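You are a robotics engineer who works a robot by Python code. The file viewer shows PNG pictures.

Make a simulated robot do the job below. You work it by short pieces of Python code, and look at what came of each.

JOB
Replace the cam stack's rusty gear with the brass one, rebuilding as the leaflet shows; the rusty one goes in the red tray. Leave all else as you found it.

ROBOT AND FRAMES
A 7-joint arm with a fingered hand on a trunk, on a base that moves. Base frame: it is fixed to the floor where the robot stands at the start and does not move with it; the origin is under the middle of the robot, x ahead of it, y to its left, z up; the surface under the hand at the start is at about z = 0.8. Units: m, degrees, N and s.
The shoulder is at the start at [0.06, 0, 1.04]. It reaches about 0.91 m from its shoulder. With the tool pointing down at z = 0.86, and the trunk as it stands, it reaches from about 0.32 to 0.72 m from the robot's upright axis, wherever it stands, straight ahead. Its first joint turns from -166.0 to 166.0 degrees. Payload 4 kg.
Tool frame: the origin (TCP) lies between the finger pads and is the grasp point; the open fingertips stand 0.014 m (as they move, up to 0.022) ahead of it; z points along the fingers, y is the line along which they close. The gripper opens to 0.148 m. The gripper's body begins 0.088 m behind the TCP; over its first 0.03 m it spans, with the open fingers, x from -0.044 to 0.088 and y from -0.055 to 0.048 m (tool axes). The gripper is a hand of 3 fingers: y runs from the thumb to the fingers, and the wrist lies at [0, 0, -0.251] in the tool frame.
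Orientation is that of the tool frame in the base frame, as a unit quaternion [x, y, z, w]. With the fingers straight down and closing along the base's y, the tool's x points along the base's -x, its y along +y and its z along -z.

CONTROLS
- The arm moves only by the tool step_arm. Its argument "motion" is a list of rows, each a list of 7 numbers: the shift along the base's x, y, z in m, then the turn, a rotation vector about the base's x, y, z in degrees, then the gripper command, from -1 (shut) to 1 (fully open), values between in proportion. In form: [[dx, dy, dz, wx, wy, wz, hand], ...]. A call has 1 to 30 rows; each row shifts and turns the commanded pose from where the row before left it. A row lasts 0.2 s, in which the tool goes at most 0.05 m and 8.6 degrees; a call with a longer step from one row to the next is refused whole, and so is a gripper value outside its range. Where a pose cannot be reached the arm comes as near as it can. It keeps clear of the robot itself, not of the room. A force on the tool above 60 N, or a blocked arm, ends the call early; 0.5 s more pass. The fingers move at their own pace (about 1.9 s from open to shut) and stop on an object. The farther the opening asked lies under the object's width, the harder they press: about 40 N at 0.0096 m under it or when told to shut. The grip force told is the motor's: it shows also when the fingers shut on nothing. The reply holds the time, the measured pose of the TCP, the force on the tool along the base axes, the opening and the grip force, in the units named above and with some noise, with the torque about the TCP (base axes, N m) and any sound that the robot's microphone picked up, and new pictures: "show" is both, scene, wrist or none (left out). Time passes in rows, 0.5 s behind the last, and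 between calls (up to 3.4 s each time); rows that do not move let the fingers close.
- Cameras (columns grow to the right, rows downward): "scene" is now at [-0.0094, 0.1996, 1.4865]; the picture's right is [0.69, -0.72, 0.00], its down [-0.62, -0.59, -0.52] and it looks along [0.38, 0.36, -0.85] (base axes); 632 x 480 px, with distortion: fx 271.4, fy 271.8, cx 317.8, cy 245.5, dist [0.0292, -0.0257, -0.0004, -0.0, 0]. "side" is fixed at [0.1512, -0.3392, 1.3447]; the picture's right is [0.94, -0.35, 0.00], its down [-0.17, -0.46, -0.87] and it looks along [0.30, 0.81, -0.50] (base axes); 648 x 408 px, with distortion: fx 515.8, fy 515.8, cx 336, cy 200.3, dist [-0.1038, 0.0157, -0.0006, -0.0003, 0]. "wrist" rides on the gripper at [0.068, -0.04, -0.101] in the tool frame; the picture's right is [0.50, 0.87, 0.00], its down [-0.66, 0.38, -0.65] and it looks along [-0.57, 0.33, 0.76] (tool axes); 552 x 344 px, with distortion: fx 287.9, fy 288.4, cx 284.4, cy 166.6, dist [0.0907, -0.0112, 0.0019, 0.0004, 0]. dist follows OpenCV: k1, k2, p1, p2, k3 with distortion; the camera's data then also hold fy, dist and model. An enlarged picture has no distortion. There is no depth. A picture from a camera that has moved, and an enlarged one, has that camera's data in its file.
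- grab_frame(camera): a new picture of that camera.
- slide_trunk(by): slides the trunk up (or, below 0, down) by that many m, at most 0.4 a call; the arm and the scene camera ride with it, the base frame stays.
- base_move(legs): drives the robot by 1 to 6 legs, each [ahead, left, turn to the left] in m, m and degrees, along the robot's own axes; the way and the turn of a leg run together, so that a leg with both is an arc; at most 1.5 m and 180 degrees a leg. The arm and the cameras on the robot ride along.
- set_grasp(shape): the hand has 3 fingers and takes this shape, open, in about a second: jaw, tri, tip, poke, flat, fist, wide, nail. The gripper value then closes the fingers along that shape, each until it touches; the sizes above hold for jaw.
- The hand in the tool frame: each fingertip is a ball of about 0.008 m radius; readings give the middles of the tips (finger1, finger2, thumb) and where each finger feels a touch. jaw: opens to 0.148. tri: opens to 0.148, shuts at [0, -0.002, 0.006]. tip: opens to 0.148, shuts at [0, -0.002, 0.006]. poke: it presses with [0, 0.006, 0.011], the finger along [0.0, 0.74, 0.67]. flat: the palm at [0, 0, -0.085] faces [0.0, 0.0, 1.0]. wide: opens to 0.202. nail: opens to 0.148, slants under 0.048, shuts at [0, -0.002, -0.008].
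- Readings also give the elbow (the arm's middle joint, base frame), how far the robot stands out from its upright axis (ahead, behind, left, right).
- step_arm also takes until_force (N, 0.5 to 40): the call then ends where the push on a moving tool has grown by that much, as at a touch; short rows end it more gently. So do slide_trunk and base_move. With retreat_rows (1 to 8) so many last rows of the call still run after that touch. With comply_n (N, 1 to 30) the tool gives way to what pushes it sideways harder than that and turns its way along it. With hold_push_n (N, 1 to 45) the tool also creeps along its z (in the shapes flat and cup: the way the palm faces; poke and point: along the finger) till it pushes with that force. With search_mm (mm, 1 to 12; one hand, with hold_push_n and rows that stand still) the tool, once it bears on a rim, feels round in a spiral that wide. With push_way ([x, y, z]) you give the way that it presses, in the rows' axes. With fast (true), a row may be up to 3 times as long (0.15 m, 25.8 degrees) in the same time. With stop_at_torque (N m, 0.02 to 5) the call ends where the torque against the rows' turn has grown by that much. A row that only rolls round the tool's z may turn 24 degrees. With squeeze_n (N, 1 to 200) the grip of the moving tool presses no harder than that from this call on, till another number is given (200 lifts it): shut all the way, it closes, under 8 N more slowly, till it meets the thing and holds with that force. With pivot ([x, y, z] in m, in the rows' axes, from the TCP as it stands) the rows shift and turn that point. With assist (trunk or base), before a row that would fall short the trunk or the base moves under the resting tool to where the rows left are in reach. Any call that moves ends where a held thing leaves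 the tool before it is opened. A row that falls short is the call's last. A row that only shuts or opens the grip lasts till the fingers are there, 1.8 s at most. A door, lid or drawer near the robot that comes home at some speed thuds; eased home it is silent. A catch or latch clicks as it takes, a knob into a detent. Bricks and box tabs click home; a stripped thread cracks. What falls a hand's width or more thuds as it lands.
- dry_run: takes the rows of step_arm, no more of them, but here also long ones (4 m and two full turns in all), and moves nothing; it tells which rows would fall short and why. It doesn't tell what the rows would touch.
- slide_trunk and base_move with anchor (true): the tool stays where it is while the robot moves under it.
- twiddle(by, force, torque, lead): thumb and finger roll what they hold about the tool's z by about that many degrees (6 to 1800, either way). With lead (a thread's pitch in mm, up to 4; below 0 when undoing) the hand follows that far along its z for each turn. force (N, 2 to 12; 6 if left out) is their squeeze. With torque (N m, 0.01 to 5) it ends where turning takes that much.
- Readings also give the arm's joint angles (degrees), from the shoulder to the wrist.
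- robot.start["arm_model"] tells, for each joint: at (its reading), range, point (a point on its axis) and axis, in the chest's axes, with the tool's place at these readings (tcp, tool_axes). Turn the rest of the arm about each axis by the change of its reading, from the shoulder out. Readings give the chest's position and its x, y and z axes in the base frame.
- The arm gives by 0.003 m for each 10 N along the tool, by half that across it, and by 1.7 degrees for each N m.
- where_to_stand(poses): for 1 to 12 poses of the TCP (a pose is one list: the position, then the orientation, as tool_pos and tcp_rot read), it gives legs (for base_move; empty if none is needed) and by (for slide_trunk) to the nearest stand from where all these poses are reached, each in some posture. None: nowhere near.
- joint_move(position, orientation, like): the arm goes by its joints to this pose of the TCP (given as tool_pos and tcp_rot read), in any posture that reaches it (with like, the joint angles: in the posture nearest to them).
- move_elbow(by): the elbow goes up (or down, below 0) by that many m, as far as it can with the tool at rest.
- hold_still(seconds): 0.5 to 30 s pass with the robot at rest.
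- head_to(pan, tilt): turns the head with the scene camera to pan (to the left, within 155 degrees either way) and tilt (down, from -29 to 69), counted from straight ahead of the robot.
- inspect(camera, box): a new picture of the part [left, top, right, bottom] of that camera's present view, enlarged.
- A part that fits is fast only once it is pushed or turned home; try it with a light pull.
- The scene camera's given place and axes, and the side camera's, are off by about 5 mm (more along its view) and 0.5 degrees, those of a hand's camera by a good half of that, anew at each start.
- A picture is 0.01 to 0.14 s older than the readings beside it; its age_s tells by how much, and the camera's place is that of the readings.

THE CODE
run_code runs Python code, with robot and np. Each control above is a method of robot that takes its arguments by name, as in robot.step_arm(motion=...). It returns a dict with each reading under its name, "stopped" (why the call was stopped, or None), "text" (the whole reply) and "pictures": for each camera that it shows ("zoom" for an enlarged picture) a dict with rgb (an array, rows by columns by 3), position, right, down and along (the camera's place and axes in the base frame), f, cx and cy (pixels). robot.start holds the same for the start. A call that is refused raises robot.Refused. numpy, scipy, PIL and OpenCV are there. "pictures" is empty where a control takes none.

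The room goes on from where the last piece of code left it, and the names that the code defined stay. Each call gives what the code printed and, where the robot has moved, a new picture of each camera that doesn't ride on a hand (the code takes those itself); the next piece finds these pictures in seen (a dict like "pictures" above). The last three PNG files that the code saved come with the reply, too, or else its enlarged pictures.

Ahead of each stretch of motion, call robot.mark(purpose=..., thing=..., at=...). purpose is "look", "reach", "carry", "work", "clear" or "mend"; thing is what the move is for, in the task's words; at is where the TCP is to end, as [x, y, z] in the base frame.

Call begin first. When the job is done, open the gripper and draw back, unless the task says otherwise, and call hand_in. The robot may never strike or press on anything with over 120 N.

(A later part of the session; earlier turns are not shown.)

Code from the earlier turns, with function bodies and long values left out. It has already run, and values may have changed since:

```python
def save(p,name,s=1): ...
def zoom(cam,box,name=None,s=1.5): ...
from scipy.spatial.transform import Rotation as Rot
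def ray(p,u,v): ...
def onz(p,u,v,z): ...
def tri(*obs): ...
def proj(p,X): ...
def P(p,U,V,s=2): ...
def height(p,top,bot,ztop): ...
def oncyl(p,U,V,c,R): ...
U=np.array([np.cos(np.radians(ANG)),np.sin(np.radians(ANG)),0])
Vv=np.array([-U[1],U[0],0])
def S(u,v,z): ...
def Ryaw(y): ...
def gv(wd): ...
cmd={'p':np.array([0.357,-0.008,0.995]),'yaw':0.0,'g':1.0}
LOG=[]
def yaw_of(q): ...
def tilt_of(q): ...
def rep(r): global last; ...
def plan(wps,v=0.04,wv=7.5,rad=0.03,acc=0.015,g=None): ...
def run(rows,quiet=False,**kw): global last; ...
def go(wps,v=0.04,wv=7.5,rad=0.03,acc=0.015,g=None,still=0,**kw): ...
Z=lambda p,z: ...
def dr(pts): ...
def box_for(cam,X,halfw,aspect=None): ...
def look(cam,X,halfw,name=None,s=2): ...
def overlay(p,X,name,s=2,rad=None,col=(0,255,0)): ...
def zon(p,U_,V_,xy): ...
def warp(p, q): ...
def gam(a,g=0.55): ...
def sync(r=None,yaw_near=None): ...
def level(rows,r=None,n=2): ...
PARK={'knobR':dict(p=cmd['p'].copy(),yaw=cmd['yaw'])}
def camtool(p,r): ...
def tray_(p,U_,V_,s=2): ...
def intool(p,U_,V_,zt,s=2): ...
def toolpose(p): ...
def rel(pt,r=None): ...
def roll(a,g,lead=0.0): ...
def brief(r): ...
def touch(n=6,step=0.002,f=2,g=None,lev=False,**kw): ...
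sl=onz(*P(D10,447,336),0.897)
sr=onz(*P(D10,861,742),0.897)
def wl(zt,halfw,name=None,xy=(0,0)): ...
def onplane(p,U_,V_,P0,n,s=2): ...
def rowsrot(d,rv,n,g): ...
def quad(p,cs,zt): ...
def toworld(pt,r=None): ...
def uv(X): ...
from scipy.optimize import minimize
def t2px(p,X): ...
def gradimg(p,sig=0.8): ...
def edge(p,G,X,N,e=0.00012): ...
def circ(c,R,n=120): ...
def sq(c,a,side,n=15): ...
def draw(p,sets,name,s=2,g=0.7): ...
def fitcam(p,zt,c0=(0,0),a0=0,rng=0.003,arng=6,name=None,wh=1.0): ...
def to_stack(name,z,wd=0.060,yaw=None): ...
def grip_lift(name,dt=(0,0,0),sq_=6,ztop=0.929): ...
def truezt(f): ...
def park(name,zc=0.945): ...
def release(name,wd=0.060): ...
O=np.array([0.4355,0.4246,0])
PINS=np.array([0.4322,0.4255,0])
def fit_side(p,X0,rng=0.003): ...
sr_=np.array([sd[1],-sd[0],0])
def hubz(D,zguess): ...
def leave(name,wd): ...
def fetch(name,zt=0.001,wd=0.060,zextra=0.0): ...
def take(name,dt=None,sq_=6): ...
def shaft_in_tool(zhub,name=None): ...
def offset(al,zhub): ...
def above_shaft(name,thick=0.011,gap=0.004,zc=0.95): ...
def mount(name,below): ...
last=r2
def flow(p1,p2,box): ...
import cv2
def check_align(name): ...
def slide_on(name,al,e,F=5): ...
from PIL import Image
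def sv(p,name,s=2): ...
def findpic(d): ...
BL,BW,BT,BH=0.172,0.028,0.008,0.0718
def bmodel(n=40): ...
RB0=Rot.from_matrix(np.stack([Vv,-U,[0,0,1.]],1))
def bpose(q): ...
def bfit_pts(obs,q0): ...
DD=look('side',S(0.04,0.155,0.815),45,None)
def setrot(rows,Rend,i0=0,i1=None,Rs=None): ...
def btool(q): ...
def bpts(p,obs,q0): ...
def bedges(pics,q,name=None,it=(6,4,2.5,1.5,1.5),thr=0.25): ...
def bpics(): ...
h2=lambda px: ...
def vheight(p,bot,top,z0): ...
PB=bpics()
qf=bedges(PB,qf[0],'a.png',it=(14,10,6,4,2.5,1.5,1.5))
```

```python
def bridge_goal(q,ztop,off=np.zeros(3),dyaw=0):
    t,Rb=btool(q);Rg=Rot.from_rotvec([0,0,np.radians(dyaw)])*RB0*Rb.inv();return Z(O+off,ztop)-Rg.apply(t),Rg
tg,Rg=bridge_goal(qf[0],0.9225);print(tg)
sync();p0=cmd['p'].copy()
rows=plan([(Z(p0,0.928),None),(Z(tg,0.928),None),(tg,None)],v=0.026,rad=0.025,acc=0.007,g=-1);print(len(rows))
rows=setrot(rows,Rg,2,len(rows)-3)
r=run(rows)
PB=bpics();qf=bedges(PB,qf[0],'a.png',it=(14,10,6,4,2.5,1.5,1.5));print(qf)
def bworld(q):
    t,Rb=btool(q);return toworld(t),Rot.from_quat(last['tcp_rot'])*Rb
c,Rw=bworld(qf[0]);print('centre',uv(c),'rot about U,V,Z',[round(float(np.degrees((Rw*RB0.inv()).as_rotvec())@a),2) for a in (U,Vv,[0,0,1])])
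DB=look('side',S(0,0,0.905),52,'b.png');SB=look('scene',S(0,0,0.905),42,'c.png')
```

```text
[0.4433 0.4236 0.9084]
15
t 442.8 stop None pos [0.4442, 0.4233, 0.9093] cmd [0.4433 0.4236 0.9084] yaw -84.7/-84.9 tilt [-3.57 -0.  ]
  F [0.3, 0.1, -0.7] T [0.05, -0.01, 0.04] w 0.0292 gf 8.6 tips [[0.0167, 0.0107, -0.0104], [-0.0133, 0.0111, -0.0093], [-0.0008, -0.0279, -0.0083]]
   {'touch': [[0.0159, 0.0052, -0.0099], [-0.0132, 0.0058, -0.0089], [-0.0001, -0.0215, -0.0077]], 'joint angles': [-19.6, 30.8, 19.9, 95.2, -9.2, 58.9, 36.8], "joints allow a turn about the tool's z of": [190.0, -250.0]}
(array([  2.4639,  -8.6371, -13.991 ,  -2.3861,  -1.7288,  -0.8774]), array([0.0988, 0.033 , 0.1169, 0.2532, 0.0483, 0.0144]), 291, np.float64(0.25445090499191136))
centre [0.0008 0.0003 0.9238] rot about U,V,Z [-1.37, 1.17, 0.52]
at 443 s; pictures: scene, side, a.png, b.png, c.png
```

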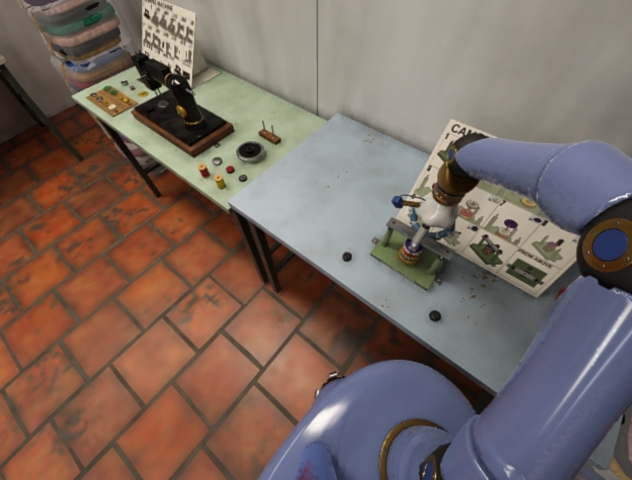

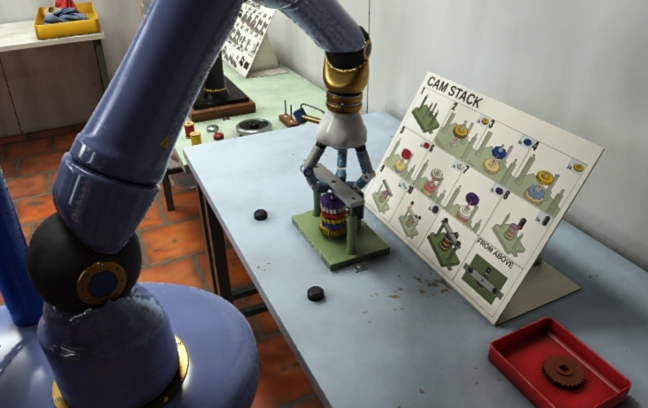

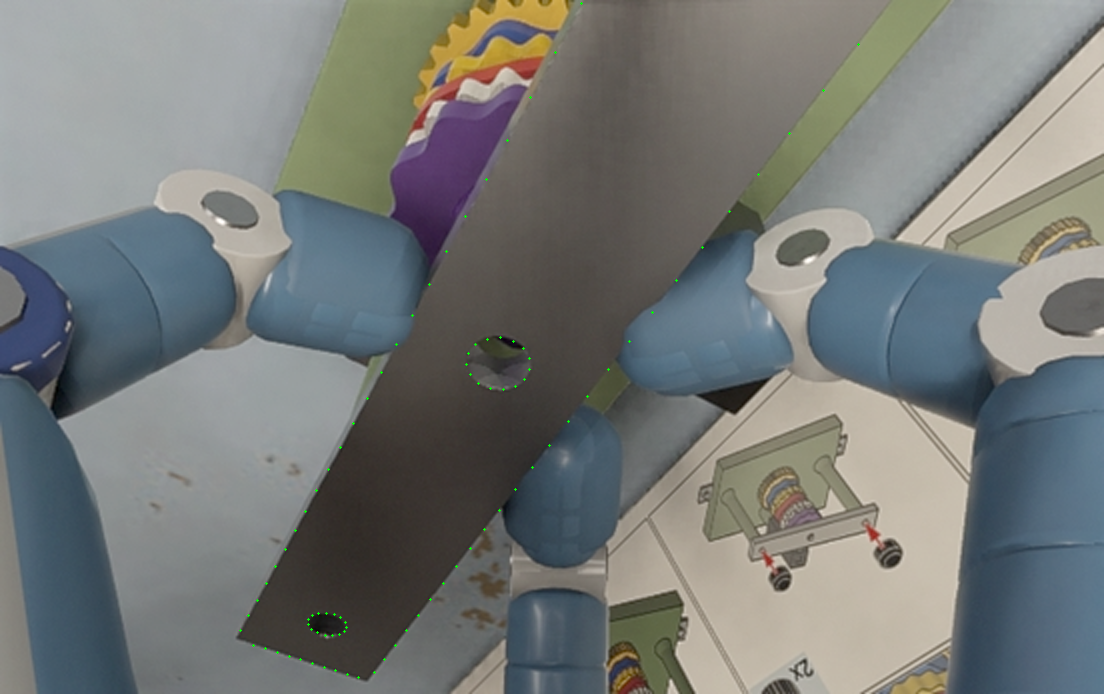

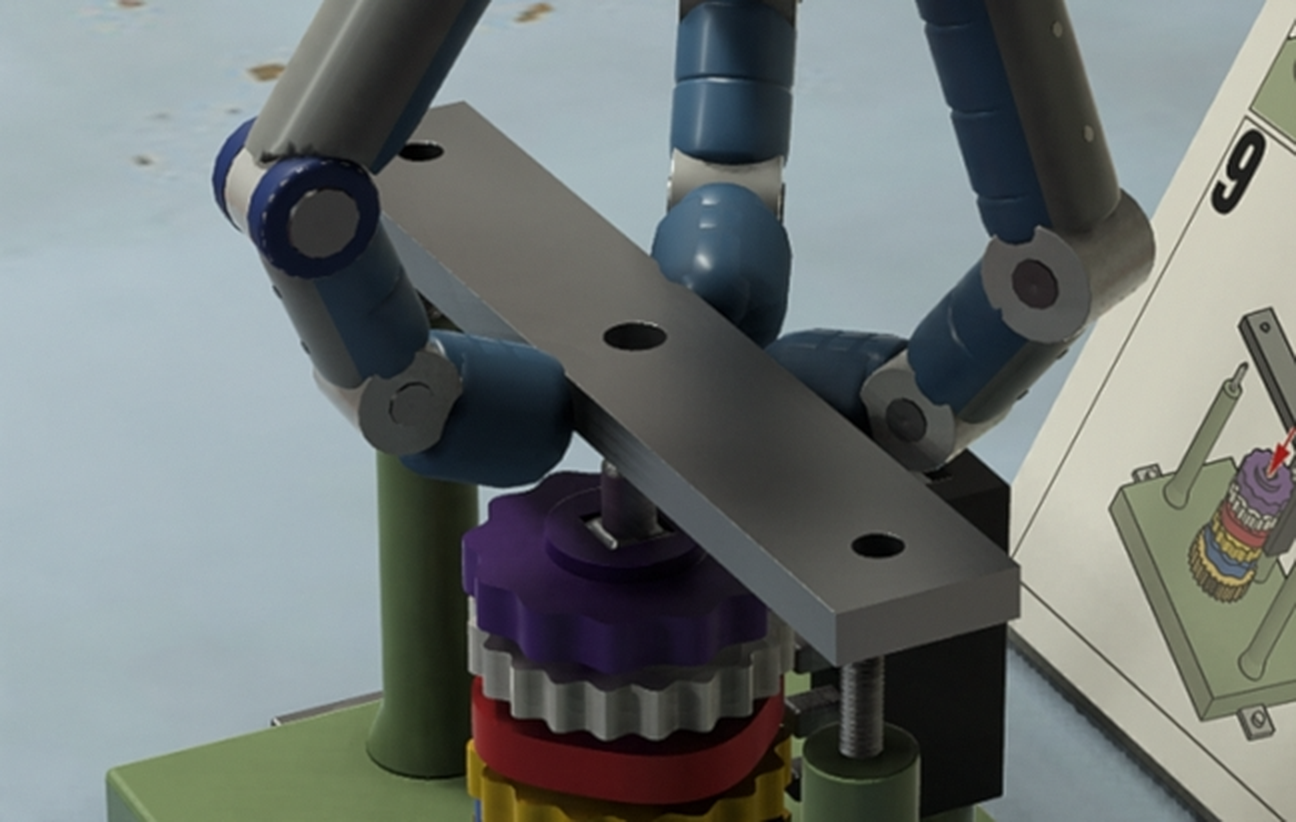

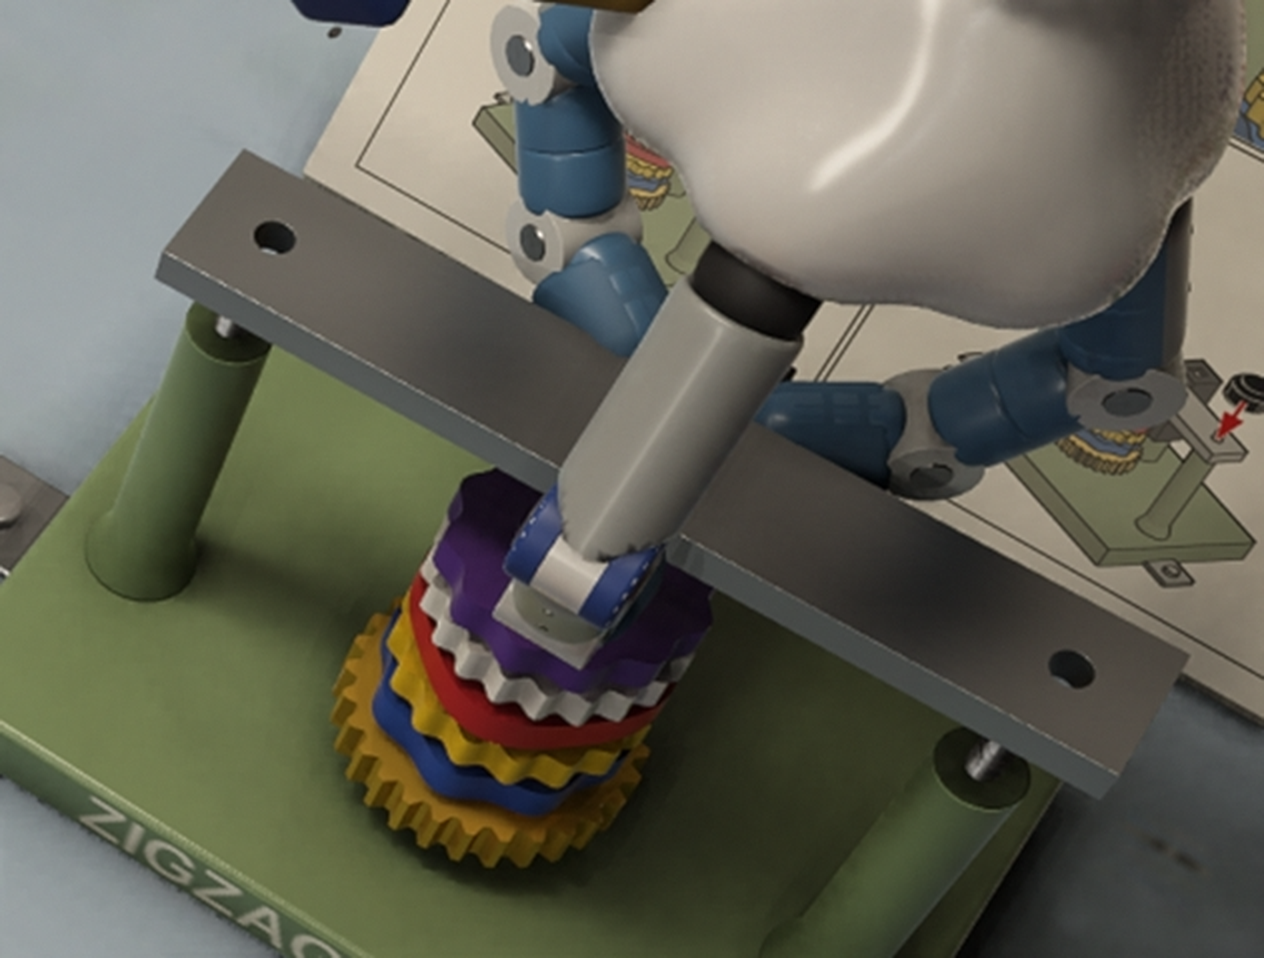

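```python
def t2(a,b):
    o=tri(a,b) if tri.__code__.co_argcount!=1 else tri([a,b]);return o
HL=t2(P(DB,421,151),P(SB,274,238));HR=t2(P(DB,878,545),P(SB,1072,669))
TL=t2(P(DD,604,274),P(SB,227,331));TR_=t2(P(DB,861,752),P(SB,982,768))
print(HL,HR,TL,TR_,sep='\n')
X_=lambda o:o[0] if isinstance(o,tuple) else o
for n,h,t in (('L',HL,TL),('R',HR,TR_)):
    d=X_(h)-X_(t);print(n,'du %.4f dv %.4f dz %.4f'%(d@U,d@Vv,d[2]))
for n,px,xy in (('L',(421,151),sl),('M',(635,336),PINS),('R',(878,545),sr)):
    X,e_=zon(DB,*px,xy);print(n,X,(X-Z(xy,X[2]))@sr_)
for b in ([BH,0,0],[-BH,0,0],[BH,0,-BT],[-BH,0,-BT]): print(b,uv(c+Rw.apply(b)))
```

```text
(array([0.4249, 0.4951, 0.9178]), [0.00039902667612554425, 0.0003990266761257165])
(array([0.4411, 0.3523, 0.9212]), [4.860016608799223e-06, 4.860016608866544e-06])
(array([0.425 , 0.4967, 0.8885]), [0.00025111801837426255, 0.0002511180183742907])
(array([0.4398, 0.3535, 0.8884]), [0.0001173853794078304, 0.00011738537940782501])
L du -0.0003 dv -0.0016 dz 0.0293
R du 0.0012 dv -0.0013 dz 0.0328
L [0.4249 0.4959 0.9171] 0.00012841354735265112
M [0.4333 0.4251 0.9186] 0.0011638318157856
R [0.4412 0.3525 0.9211] 0.0019155022196302512
[0.0718, 0, 0] [0.0001 0.072  0.9221]
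[-0.0718, 0, 0] [ 0.0015 -0.0715  0.9255]
[0.0718, 0, -0.008] [-0.      0.0719  0.9141]
[-0.0718, 0, -0.008] [ 0.0013 -0.0717  0.9175]
at 443 s; pictures: none, as the robot has not moved
```

```python
Rt=Rot.from_quat(last['tcp_rot']);dR=Rot.from_rotvec(np.radians(1.37*U-1.17*Vv+np.array([0,0,-0.58])))
tcp=np.array(last['tool_pos']);d=(c+0.0012*Vv-0.0005*U)+dR.apply(tcp-c)-tcp;print(d)
rows=[[*map(float,d*0.6+[0,0,-0.001]),0,0,0,-1],[*map(float,d*0.4+[0,0,-0.002]),0,0,0,-1]]+[[0,0,-0.0025,0,0,0,-1]]*7+[[0,0,-0.0015,0,0,0,-1]]*3
rows=setrot([list(x) for x in rows],dR*Rt,0,2)
r=run(rows,until_force=3)
PB=bpics();qf2=bedges(PB,qf[0],'a.png',it=(14,10,6,4,2.5,1.5,1.5));print(qf2)
c,Rw=bworld(qf2[0]);print('centre',uv(c),'rot about U,V,Z',[round(float(np.degrees((Rw*RB0.inv()).as_rotvec())@a),2) for a in (U,Vv,[0,0,1])])
DB=look('side',S(0,0,0.895),52,'b.png');SB=look('scene',S(0,0,0.895),42,'c.png')
```

```text
[-0.0004  0.0014  0.0001]
t 445.6 stop stopped in row 12: the force on the tool changed by as much as was asked; the commanded pose now lies on the row's line, as far along as the tool got pos [0.443, 0.4254, 0.8884] cmd [0.443  0.4251 0.8835] yaw -85.2/-85.5 tilt [-2.66  1.51]
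  F [0.4, -0.7, -0.3] T [0.03, 0.03, 0.04] w 0.0292 gf 8.7 tips [[0.0159, 0.0123, -0.0114], [-0.012, 0.0121, -0.0098], [0.0, -0.0273, -0.0078]]
   {'touch': [[0.0162, 0.0059, -0.0112], [-0.0132, 0.0061, -0.0083], [0.0001, -0.0227, -0.0082]], 'joint angles': [-19.5, 31.7, 19.6, 97.9, -9.2, 53.6, 37.2], "joints allow a turn about the tool's z of": [190.0, -250.0], 'stopped in row 12': "the force on the tool changed by as much as was asked; the commanded pose now lies on the row's line, as far along as the tool got"}
(array([  2.3393,  -8.3   , -13.9858,  -2.8069,  -1.1228,  -0.7187]), array([0.0979, 0.0336, 0.1227, 0.2661, 0.0501, 0.0145]), 273, np.float64(0.25637072647540904))
centre [-0.0001  0.0021  0.9028] rot about U,V,Z [0.62, -0.3, -0.19]
at 446 s; pictures: scene, side, a.png, b.png, c.png
```

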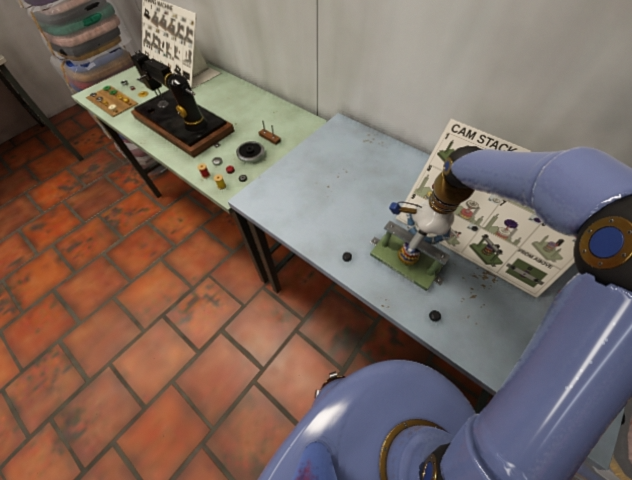

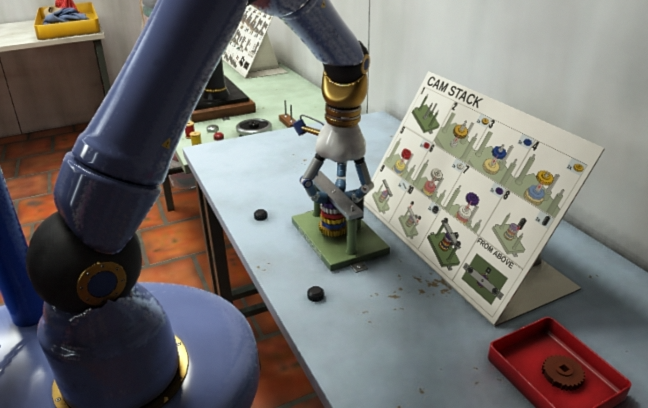

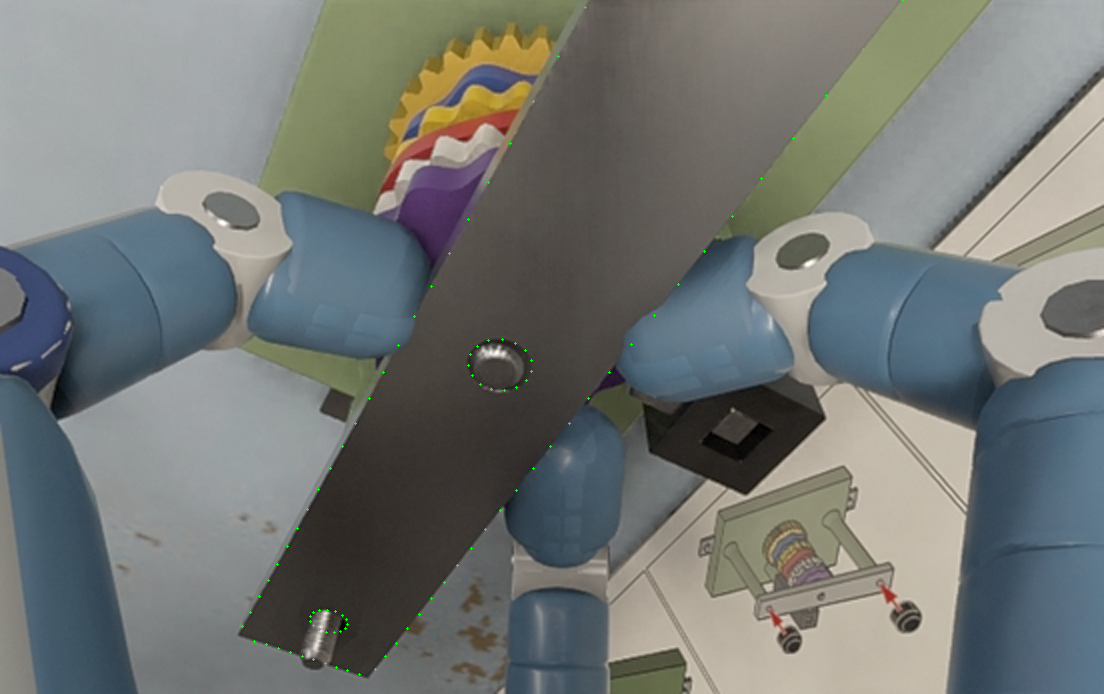

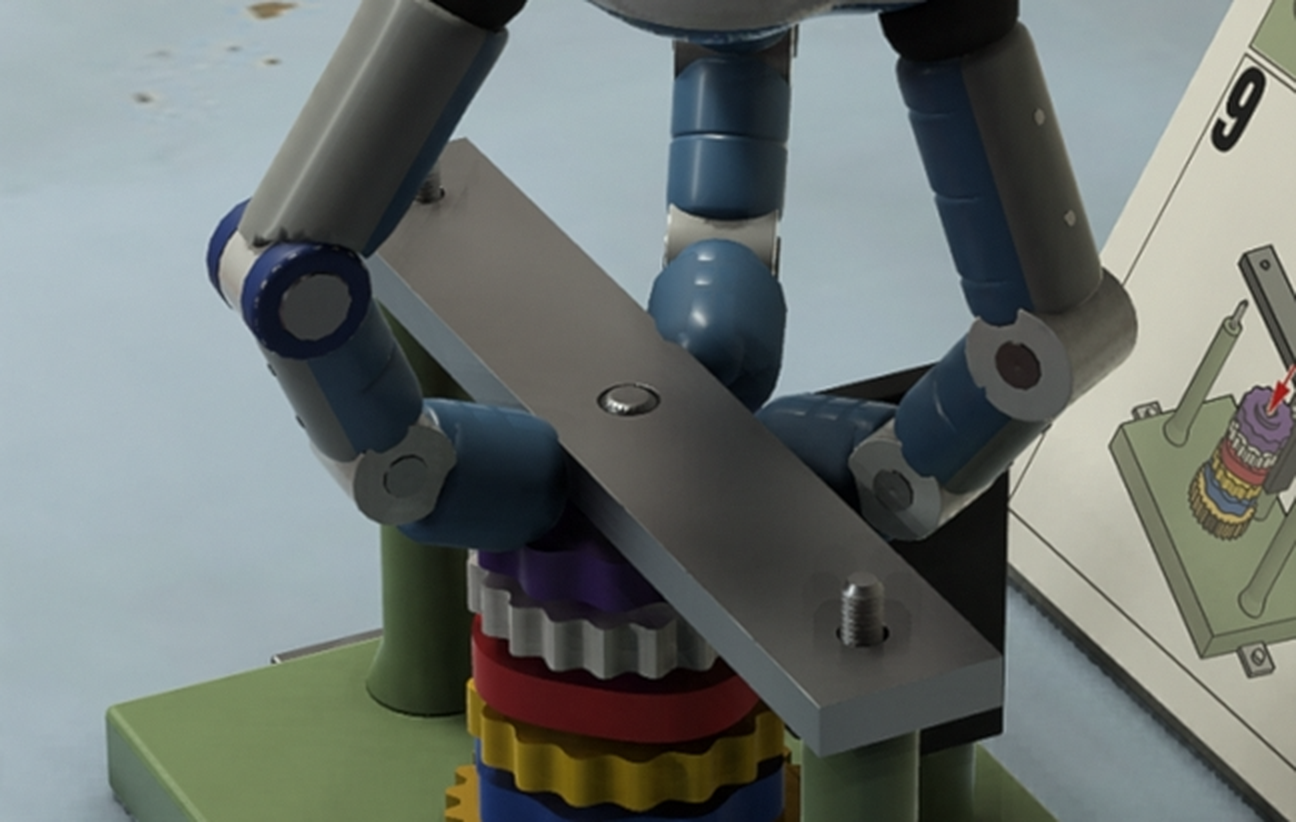

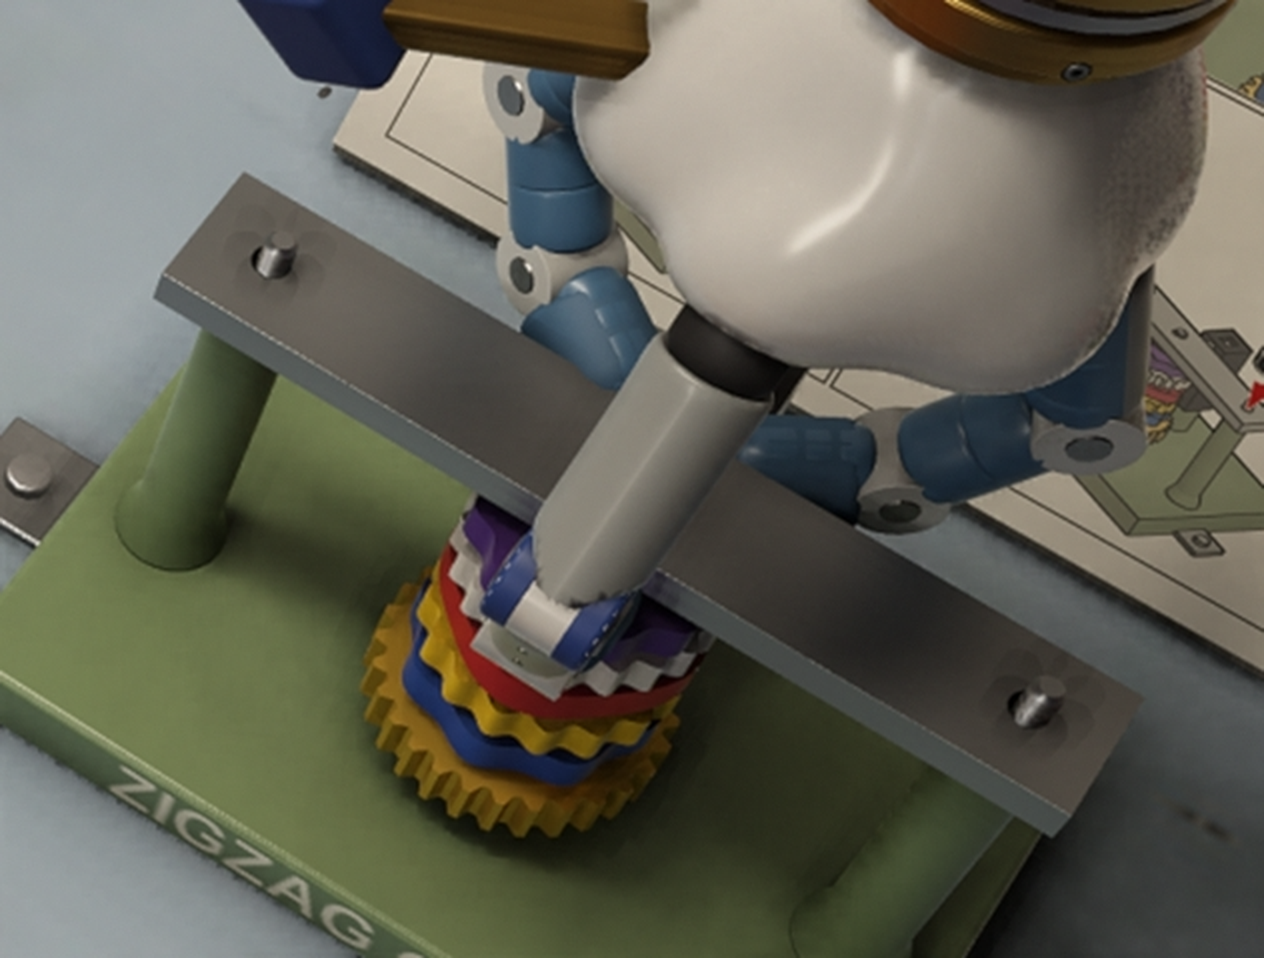

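```python
for r_ in LOG:
    if isinstance(r_,dict) and r_['t']<187:
        print(r_['t'],r_['tool_pos'],'yaw %.0f'%yaw_of(r_['tcp_rot']),'F',r_['wrist_force'],'Tz',r_['torque'][2],'w',r_['width'],'gf',r_['gripper_force'],'j7',r_['joint angles'][6],(r_['stopped'] or '')[:60],{k:v for k,v in r_.items() if k not in('stopped','text','t','tool_pos','tcp_rot','wrist_force','mean force','torque','width','gripper_force','shape','fingertips','touch','joint angles','elbow',"joints allow a turn about the tool's z of",'trunk travel left (down, up)','robot x, y, heading','stands out','chest position','chest axes','head pan, tilt','pictures')})
am=robot.start['arm_model'];print([ (j.get('range')) for j in (am['joints'] if isinstance(am,dict) and 'joints' in am else am)] if True else 0)
```

```text
5.9 [0.4399, 0.3546, 0.9441] yaw -84 F [0.0, 0.1, 0.0] Tz -0.01 w 0.0462 gf 0.0 j7 21.9  {}
8.9 [0.4418, 0.3539, 0.9162] yaw -84 F [0.0, -0.6, 0.0] Tz -0.04 w 0.0368 gf 0.0 j7 21.5 stopped in row 12: the force on the tool changed by as much  {'stopped in row 12': "the force on the tool changed by as much as was asked; the commanded pose now lies on the row's line, as far along as the tool got"}
9.5 [0.4424, 0.3543, 0.9168] yaw -84 F [-0.5, 0.5, -0.3] Tz -0.02 w 0.0325 gf 0.0 j7 21.6  {}
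124.4 [0.3502, 0.2823, 0.8283] yaw 25 F [0.0, -0.5, -0.1] Tz 0.01 w 0.0235 gf 5.5 j7 -66.5  {}
128.2 [0.3491, 0.282, 0.8143] yaw 25 F [0.0, -0.2, 1.1] Tz 0.0 w 0.024 gf 6.7 j7 -61.8 stopped in row 9: the force on the tool changed by as much a {'stopped in row 9': "the force on the tool changed by as much as was asked; the commanded pose now lies on the row's line, as far along as the tool got"}
135.2 [0.4295, 0.4965, 0.9378] yaw -150 F [-0.3, 0.4, 0.1] Tz -0.04 w 0.0381 gf 0.1 j7 108.6  {}
136.4 [0.4285, 0.4968, 0.9159] yaw -150 F [-0.8, 0.8, -0.5] Tz 0.0 w 0.0356 gf 0.1 j7 109.8  {}
137.8 [0.4288, 0.4973, 0.9162] yaw -150 F [1.0, 0.1, -0.3] Tz -0.04 w 0.0217 gf 8.0 j7 109.8  {}
140.8 [0.4288, 0.497, 0.9171] yaw 115 F [-2.3, -1.6, -1.0] Tz -0.02 w 0.0217 gf 7.6 j7 -126.6  {}
182.2 [0.4283, 0.4975, 0.9175] yaw 115 F [-0.1, 1.3, 0.8] Tz -0.01 w 0.0227 gf 8.5 j7 -126.5  {}
183.7 [0.4282, 0.4962, 0.9276] yaw 115 F [0.2, 0.2, 0.6] Tz -0.01 w 0.0222 gf 8.0 j7 -126.9  {}
Traceback (most recent call last):
  File "code118", line 4, in <module>
    am=robot.start['arm_model'];print([ (j.get('range')) for j in (am['joints'] if isinstance(am,dict) and 'joints' in am else am)] if True else 0)
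                                         ^^^^^
AttributeError: 'str' object has no attribute 'get'
at 446 s; pictures: none, as the robot has not moved
```

```python
leave('bridge',0.046)
p0=cmd['p'].copy();tg=Z(PARK['knobR']['p'],0.8035)
robot.mark(purpose='reach',thing='right knob',at=[float(tg[0]),float(tg[1]),0.801])
g0=cmd['g']
rows=plan([(Z(p0,0.935),None,g0),(Z(tg,0.90),None,gv(0.040)),(tg,None,gv(0.038))],v=0.026,rad=0.03,acc=0.009);print(len(rows))
rows=setrot(rows,Ryaw(5),2,len(rows)-1)
r=run(rows);sync()
WK=wl(-0.008,110,None);Image.fromarray(cv2.resize(gam(WK['rgb'],0.6),None,fx=2,fy=2,interpolation=cv2.INTER_CUBIC)).save('a.png')
DB=look('side',S(0,0,0.885),52,'b.png');SB=look('scene',S(0,0,0.895),42,'c.png')
```

```text
15
t 450.6 stop None pos [0.3493, 0.2816, 0.8049] cmd [0.3491 0.282  0.8035] yaw 4.8/4.8 tilt [-0.13  0.34]
  F [0.2, 0.6, 0.3] T [-0.01, 0.01, 0.02] w 0.0394 gf 0.0 tips [[0.0241, 0.0125, -0.0094], [-0.024, 0.0129, -0.0086], [0.0003, -0.0272, -0.0082]]
   {'joint angles': [0.5, 24.0, 27.4, 135.3, -25.3, 25.3, -46.8], "joints allow a turn about the tool's z of": [300.0, -160.0]}
at 451 s; pictures: scene, side, a.png, b.png, c.png
```

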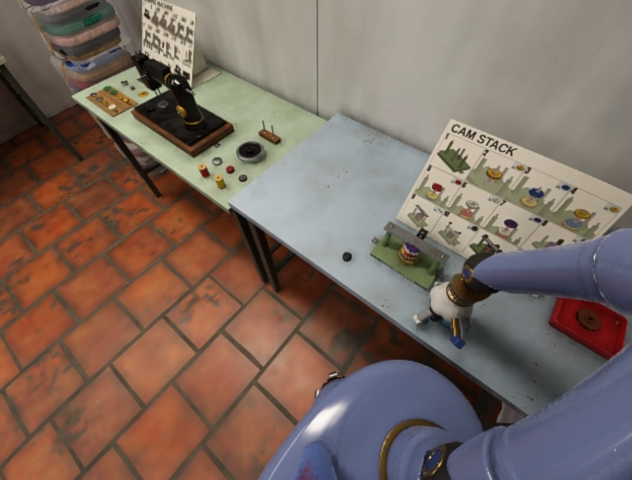

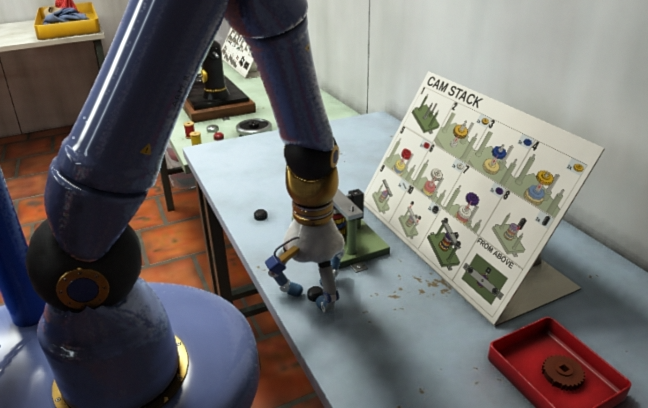

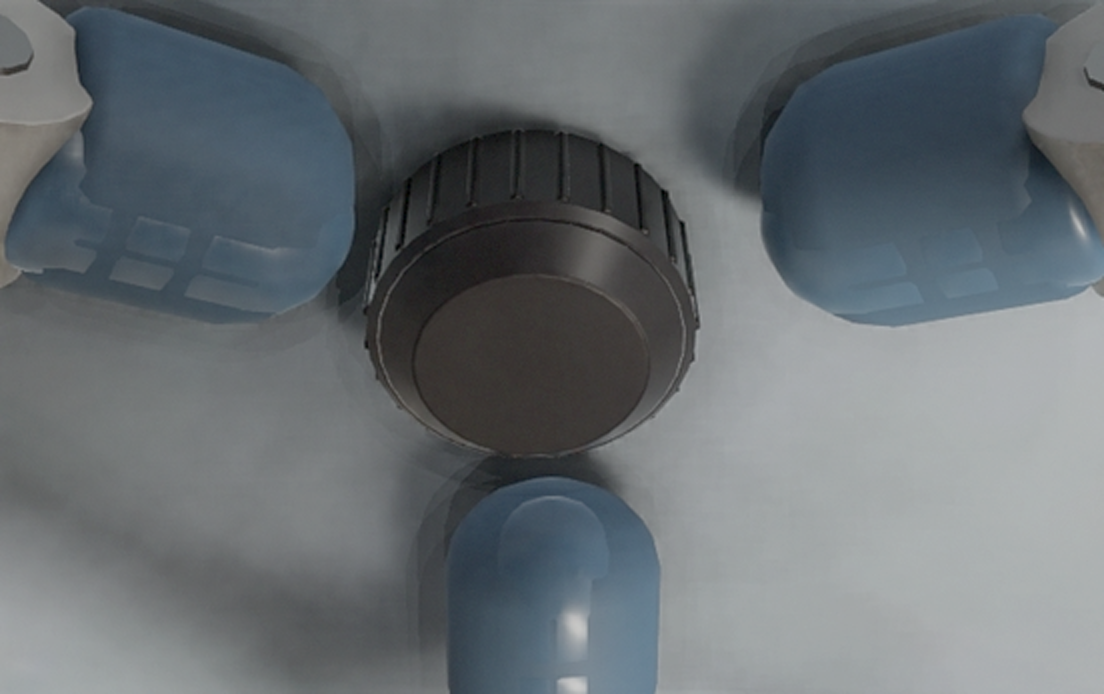

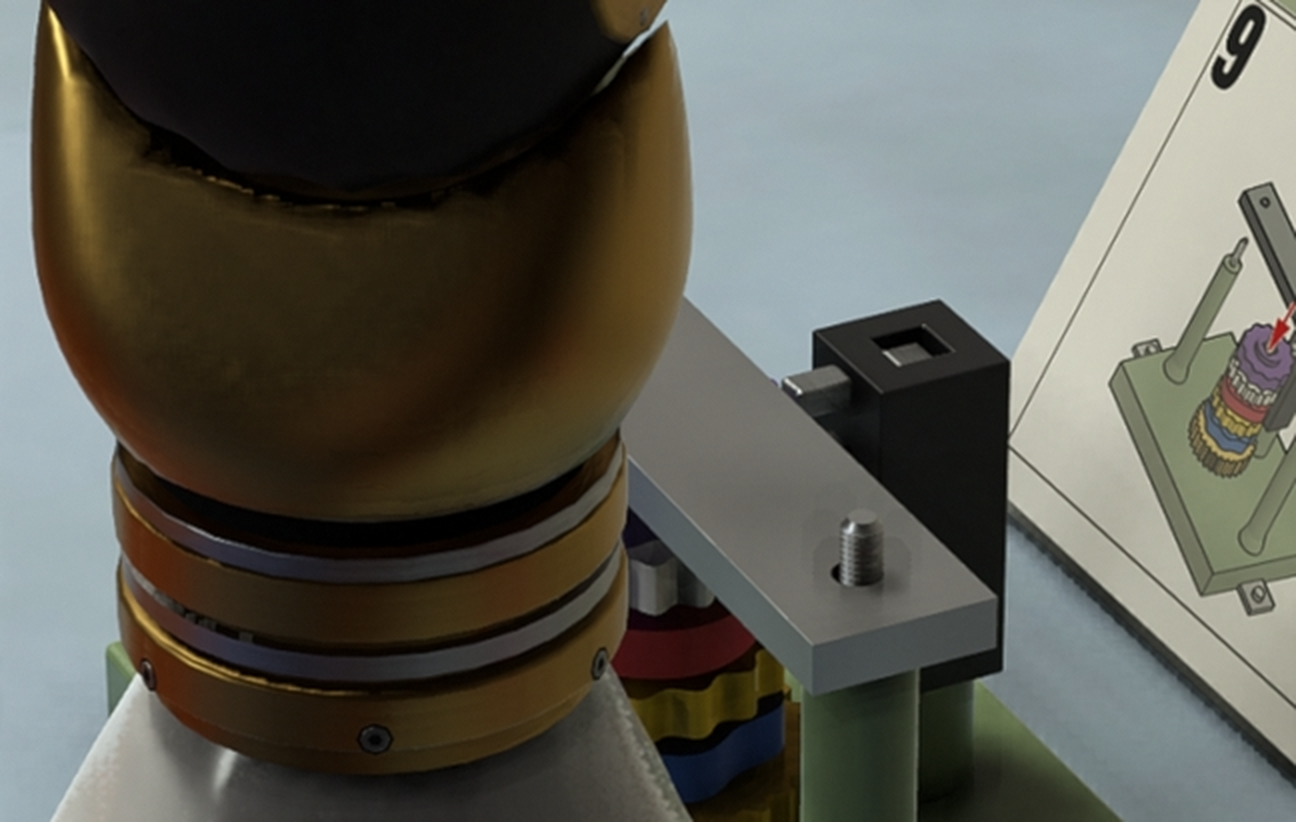

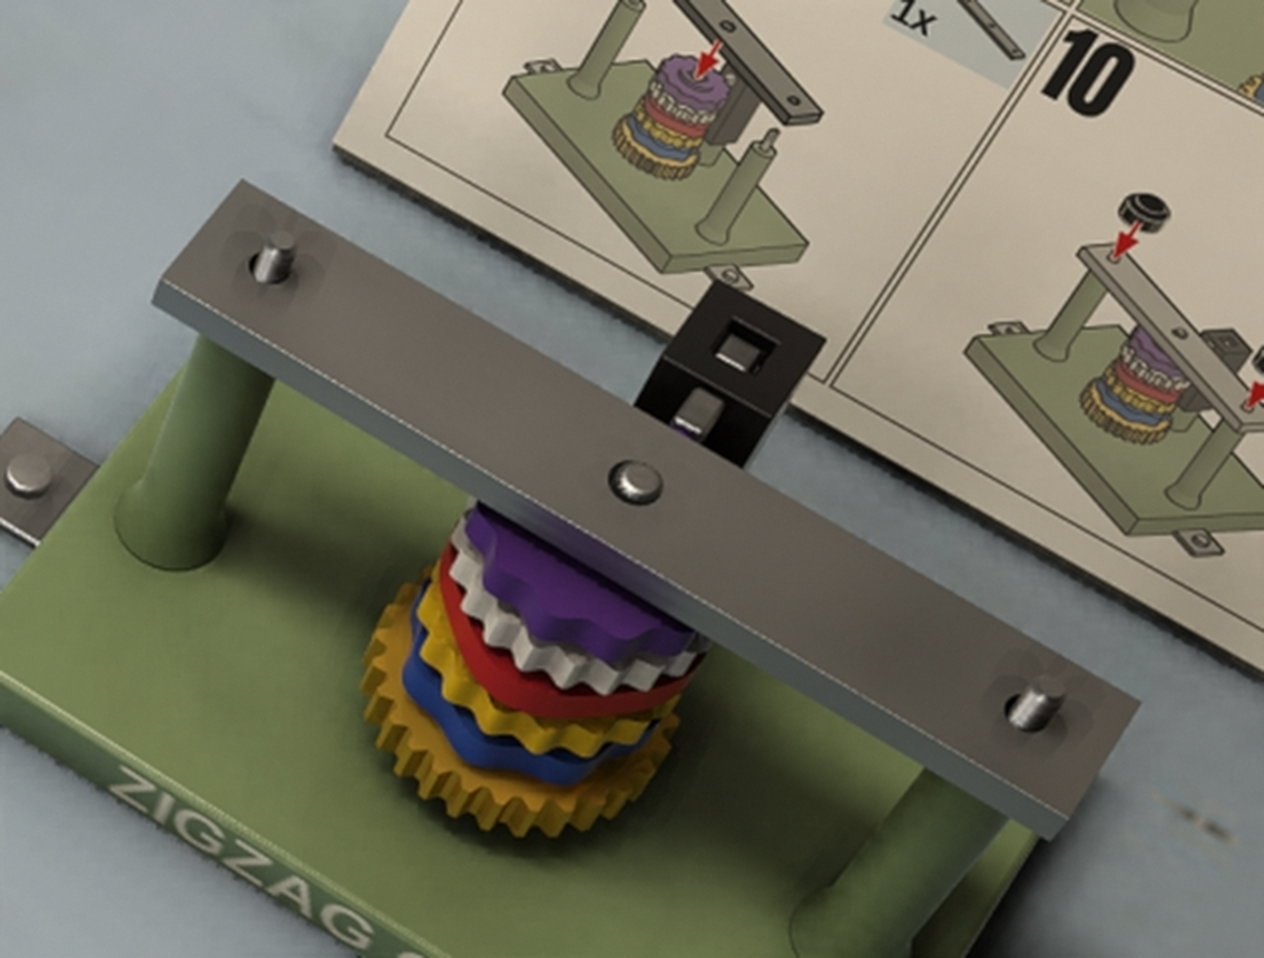

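```python
print('bridge top at right hole (side frame; was 0.897)',zon(DB,857,573,sr))
def fitknob(p,zt,c0=(0,0),rng=0.003,name=None,R1=0.00935):
    G=gradimg(p,0.7)
    def sc(q,e=0.0001):
        X,N=circ([q[0]/1e3,q[1]/1e3,zt],R1*q[2]/100,90);return -np.mean(np.minimum(edge(p,G,X,N,e),0.35))
    gs=np.arange(-rng*1e3,rng*1e3+.1,0.2)
    best=sorted((sc([1e3*c0[0]+x,1e3*c0[1]+y,k],0.00015),1e3*c0[0]+x,1e3*c0[1]+y,k) for x in gs for y in gs for k in (98,100,102))[:4]
    o=min([minimize(sc,b[1:],method='Nelder-Mead',options=dict(initial_simplex=np.array(b[1:])+np.vstack([np.zeros(3),np.diag([.1,.1,1])]))) for b in best],key=lambda r:r.fun);q=o.x
    c=np.array([q[0]/1e3,q[1]/1e3,zt])
    if name: draw(p,[circ(c,R1*q[2]/100,50)[0]],name,g=0.55)
    return dict(c=c,k=q[2],score=-o.fun)
A=np.array([intool(WK,*px,-0.0096) for px in [(413,363),(650,361),(531,275),(531,452)]]);print(A,np.linalg.norm(A[0]-A[1]),np.linalg.norm(A[2]-A[3]))
fk=fitknob(WK,-0.0096,name='a.png');print(fk,truezt(fk))
```

```text
bridge top at right hole (side frame; was 0.897) (array([0.4389, 0.3534, 0.8972]), np.float64(0.0005368337268588854))
[[-0.006  -0.01   -0.0096]
 [ 0.0038  0.0066 -0.0096]
 [ 0.0065 -0.0061 -0.0096]
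 [-0.0099  0.0033 -0.0096]] 0.019320236206039527 0.01890825753747516
{'c': array([-0.0016, -0.0012, -0.0096]), 'k': np.float64(103.65321705458092), 'score': np.float64(0.32782637343731774)} [ 0.0008 -0.0026 -0.0128]
at 451 s; pictures: a.png
```

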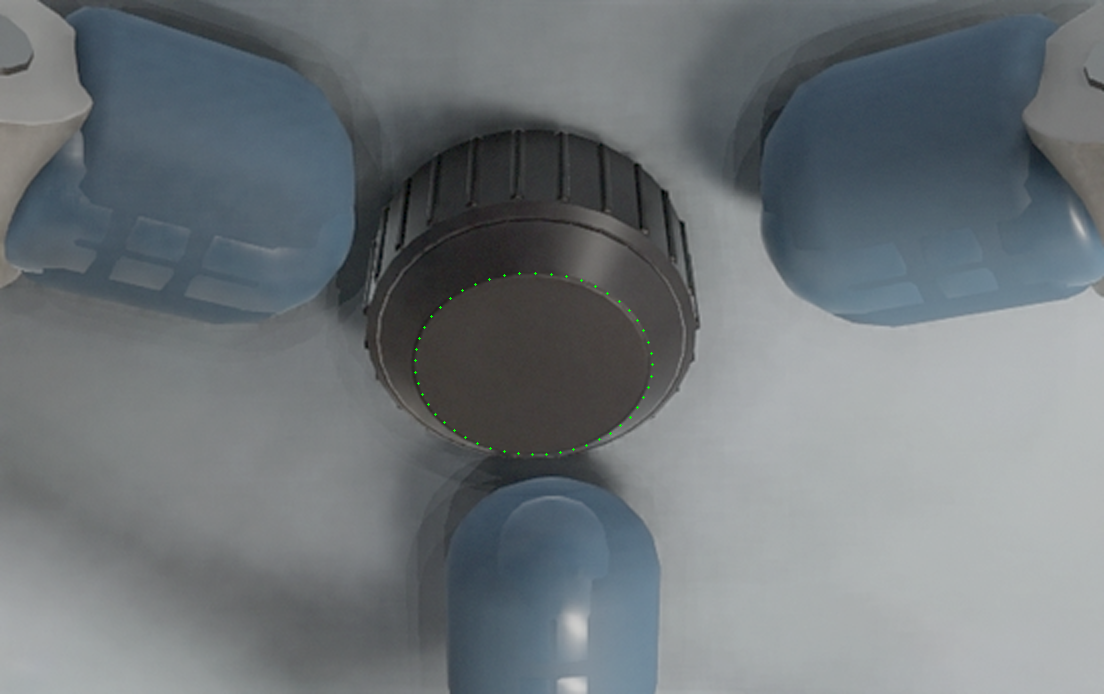

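```python
g=gv(0.036);d=rel([-0.0004,-0.0019,0])*[1,1,0]
rows=[[*map(float,d*0.6+[0,0,-0.001]),0,0,0,g],[*map(float,d*0.4+[0,0,-0.0015]),0,0,0,g]]+[[0,0,-0.0015,0,0,0,g]]*4
r=run(level([list(x) for x in rows]),until_force=2.5);sync()
r=run([[0,0,0,0,0,0,-1]]*2,squeeze_n=7)
WK=wl(-0.010,110,None);fk=fitknob(WK,-0.0145,name='a.png');print(fk,truezt(fk))
look('side',toworld([0,0,-0.008]),40,'b.png')
```

```text
t 452.1 stop stopped in row 5: the force on the tool changed by as much as was asked; the commanded pose now lies on the row's line, as far along as the tool got pos [0.3487, 0.2796, 0.7983] cmd [0.3499 0.2797 0.7964] yaw 4.7/4.8 tilt [ 0.12 -0.11]
  F [-1.0, -0.5, 1.3] T [0.04, 0.03, 0.03] w 0.0361 gf 0.0 tips [[0.0221, 0.013, -0.009], [-0.0221, 0.0127, -0.0083], [0.0002, -0.0257, -0.0086]]
   {'touch': [[0.0186, 0.0122, -0.001], [-0.0173, 0.0133, 0.0], None], 'joint angles': [-0.8, 24.4, 26.1, 135.6, -26.6, 24.4, -45.5], "joints allow a turn about the tool's z of": [300.0, -160.0], 'stopped in row 5': "the force on the tool changed by as much as was asked; the commanded pose now lies on the row's line, as far along as the tool got"}
t 453.0 stop None pos [0.3487, 0.2797, 0.7987] cmd [0.3487 0.2796 0.7983] yaw 4.7/4.7 tilt [ 0.12 -0.11]
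  F [0.2, -0.7, 2.1] T [0.02, 0.02, 0.0] w 0.023 gf 6.3 tips [[0.0167, 0.01, -0.0084], [-0.0173, 0.0093, -0.0086], [0.0006, -0.0193, -0.0078]]
   {'mean force': [-0.01, -0.21, 2.1], 'touch': [[0.012, 0.0079, -0.0046], [-0.01, 0.0069, -0.0067], [-0.0008, -0.0138, -0.0067]], 'joint angles': [-0.8, 24.3, 26.2, 135.6, -26.5, 24.5, -45.5], "joints allow a turn about the tool's z of": [300.0, -160.0]}
{'c': array([-0.0009,  0.0007, -0.0145]), 'k': np.float64(102.21644911164242), 'score': np.float64(0.3289154431147963)} [ 0.0006 -0.0002 -0.0164]
at 453 s; pictures: scene, side, a.png, b.png
```

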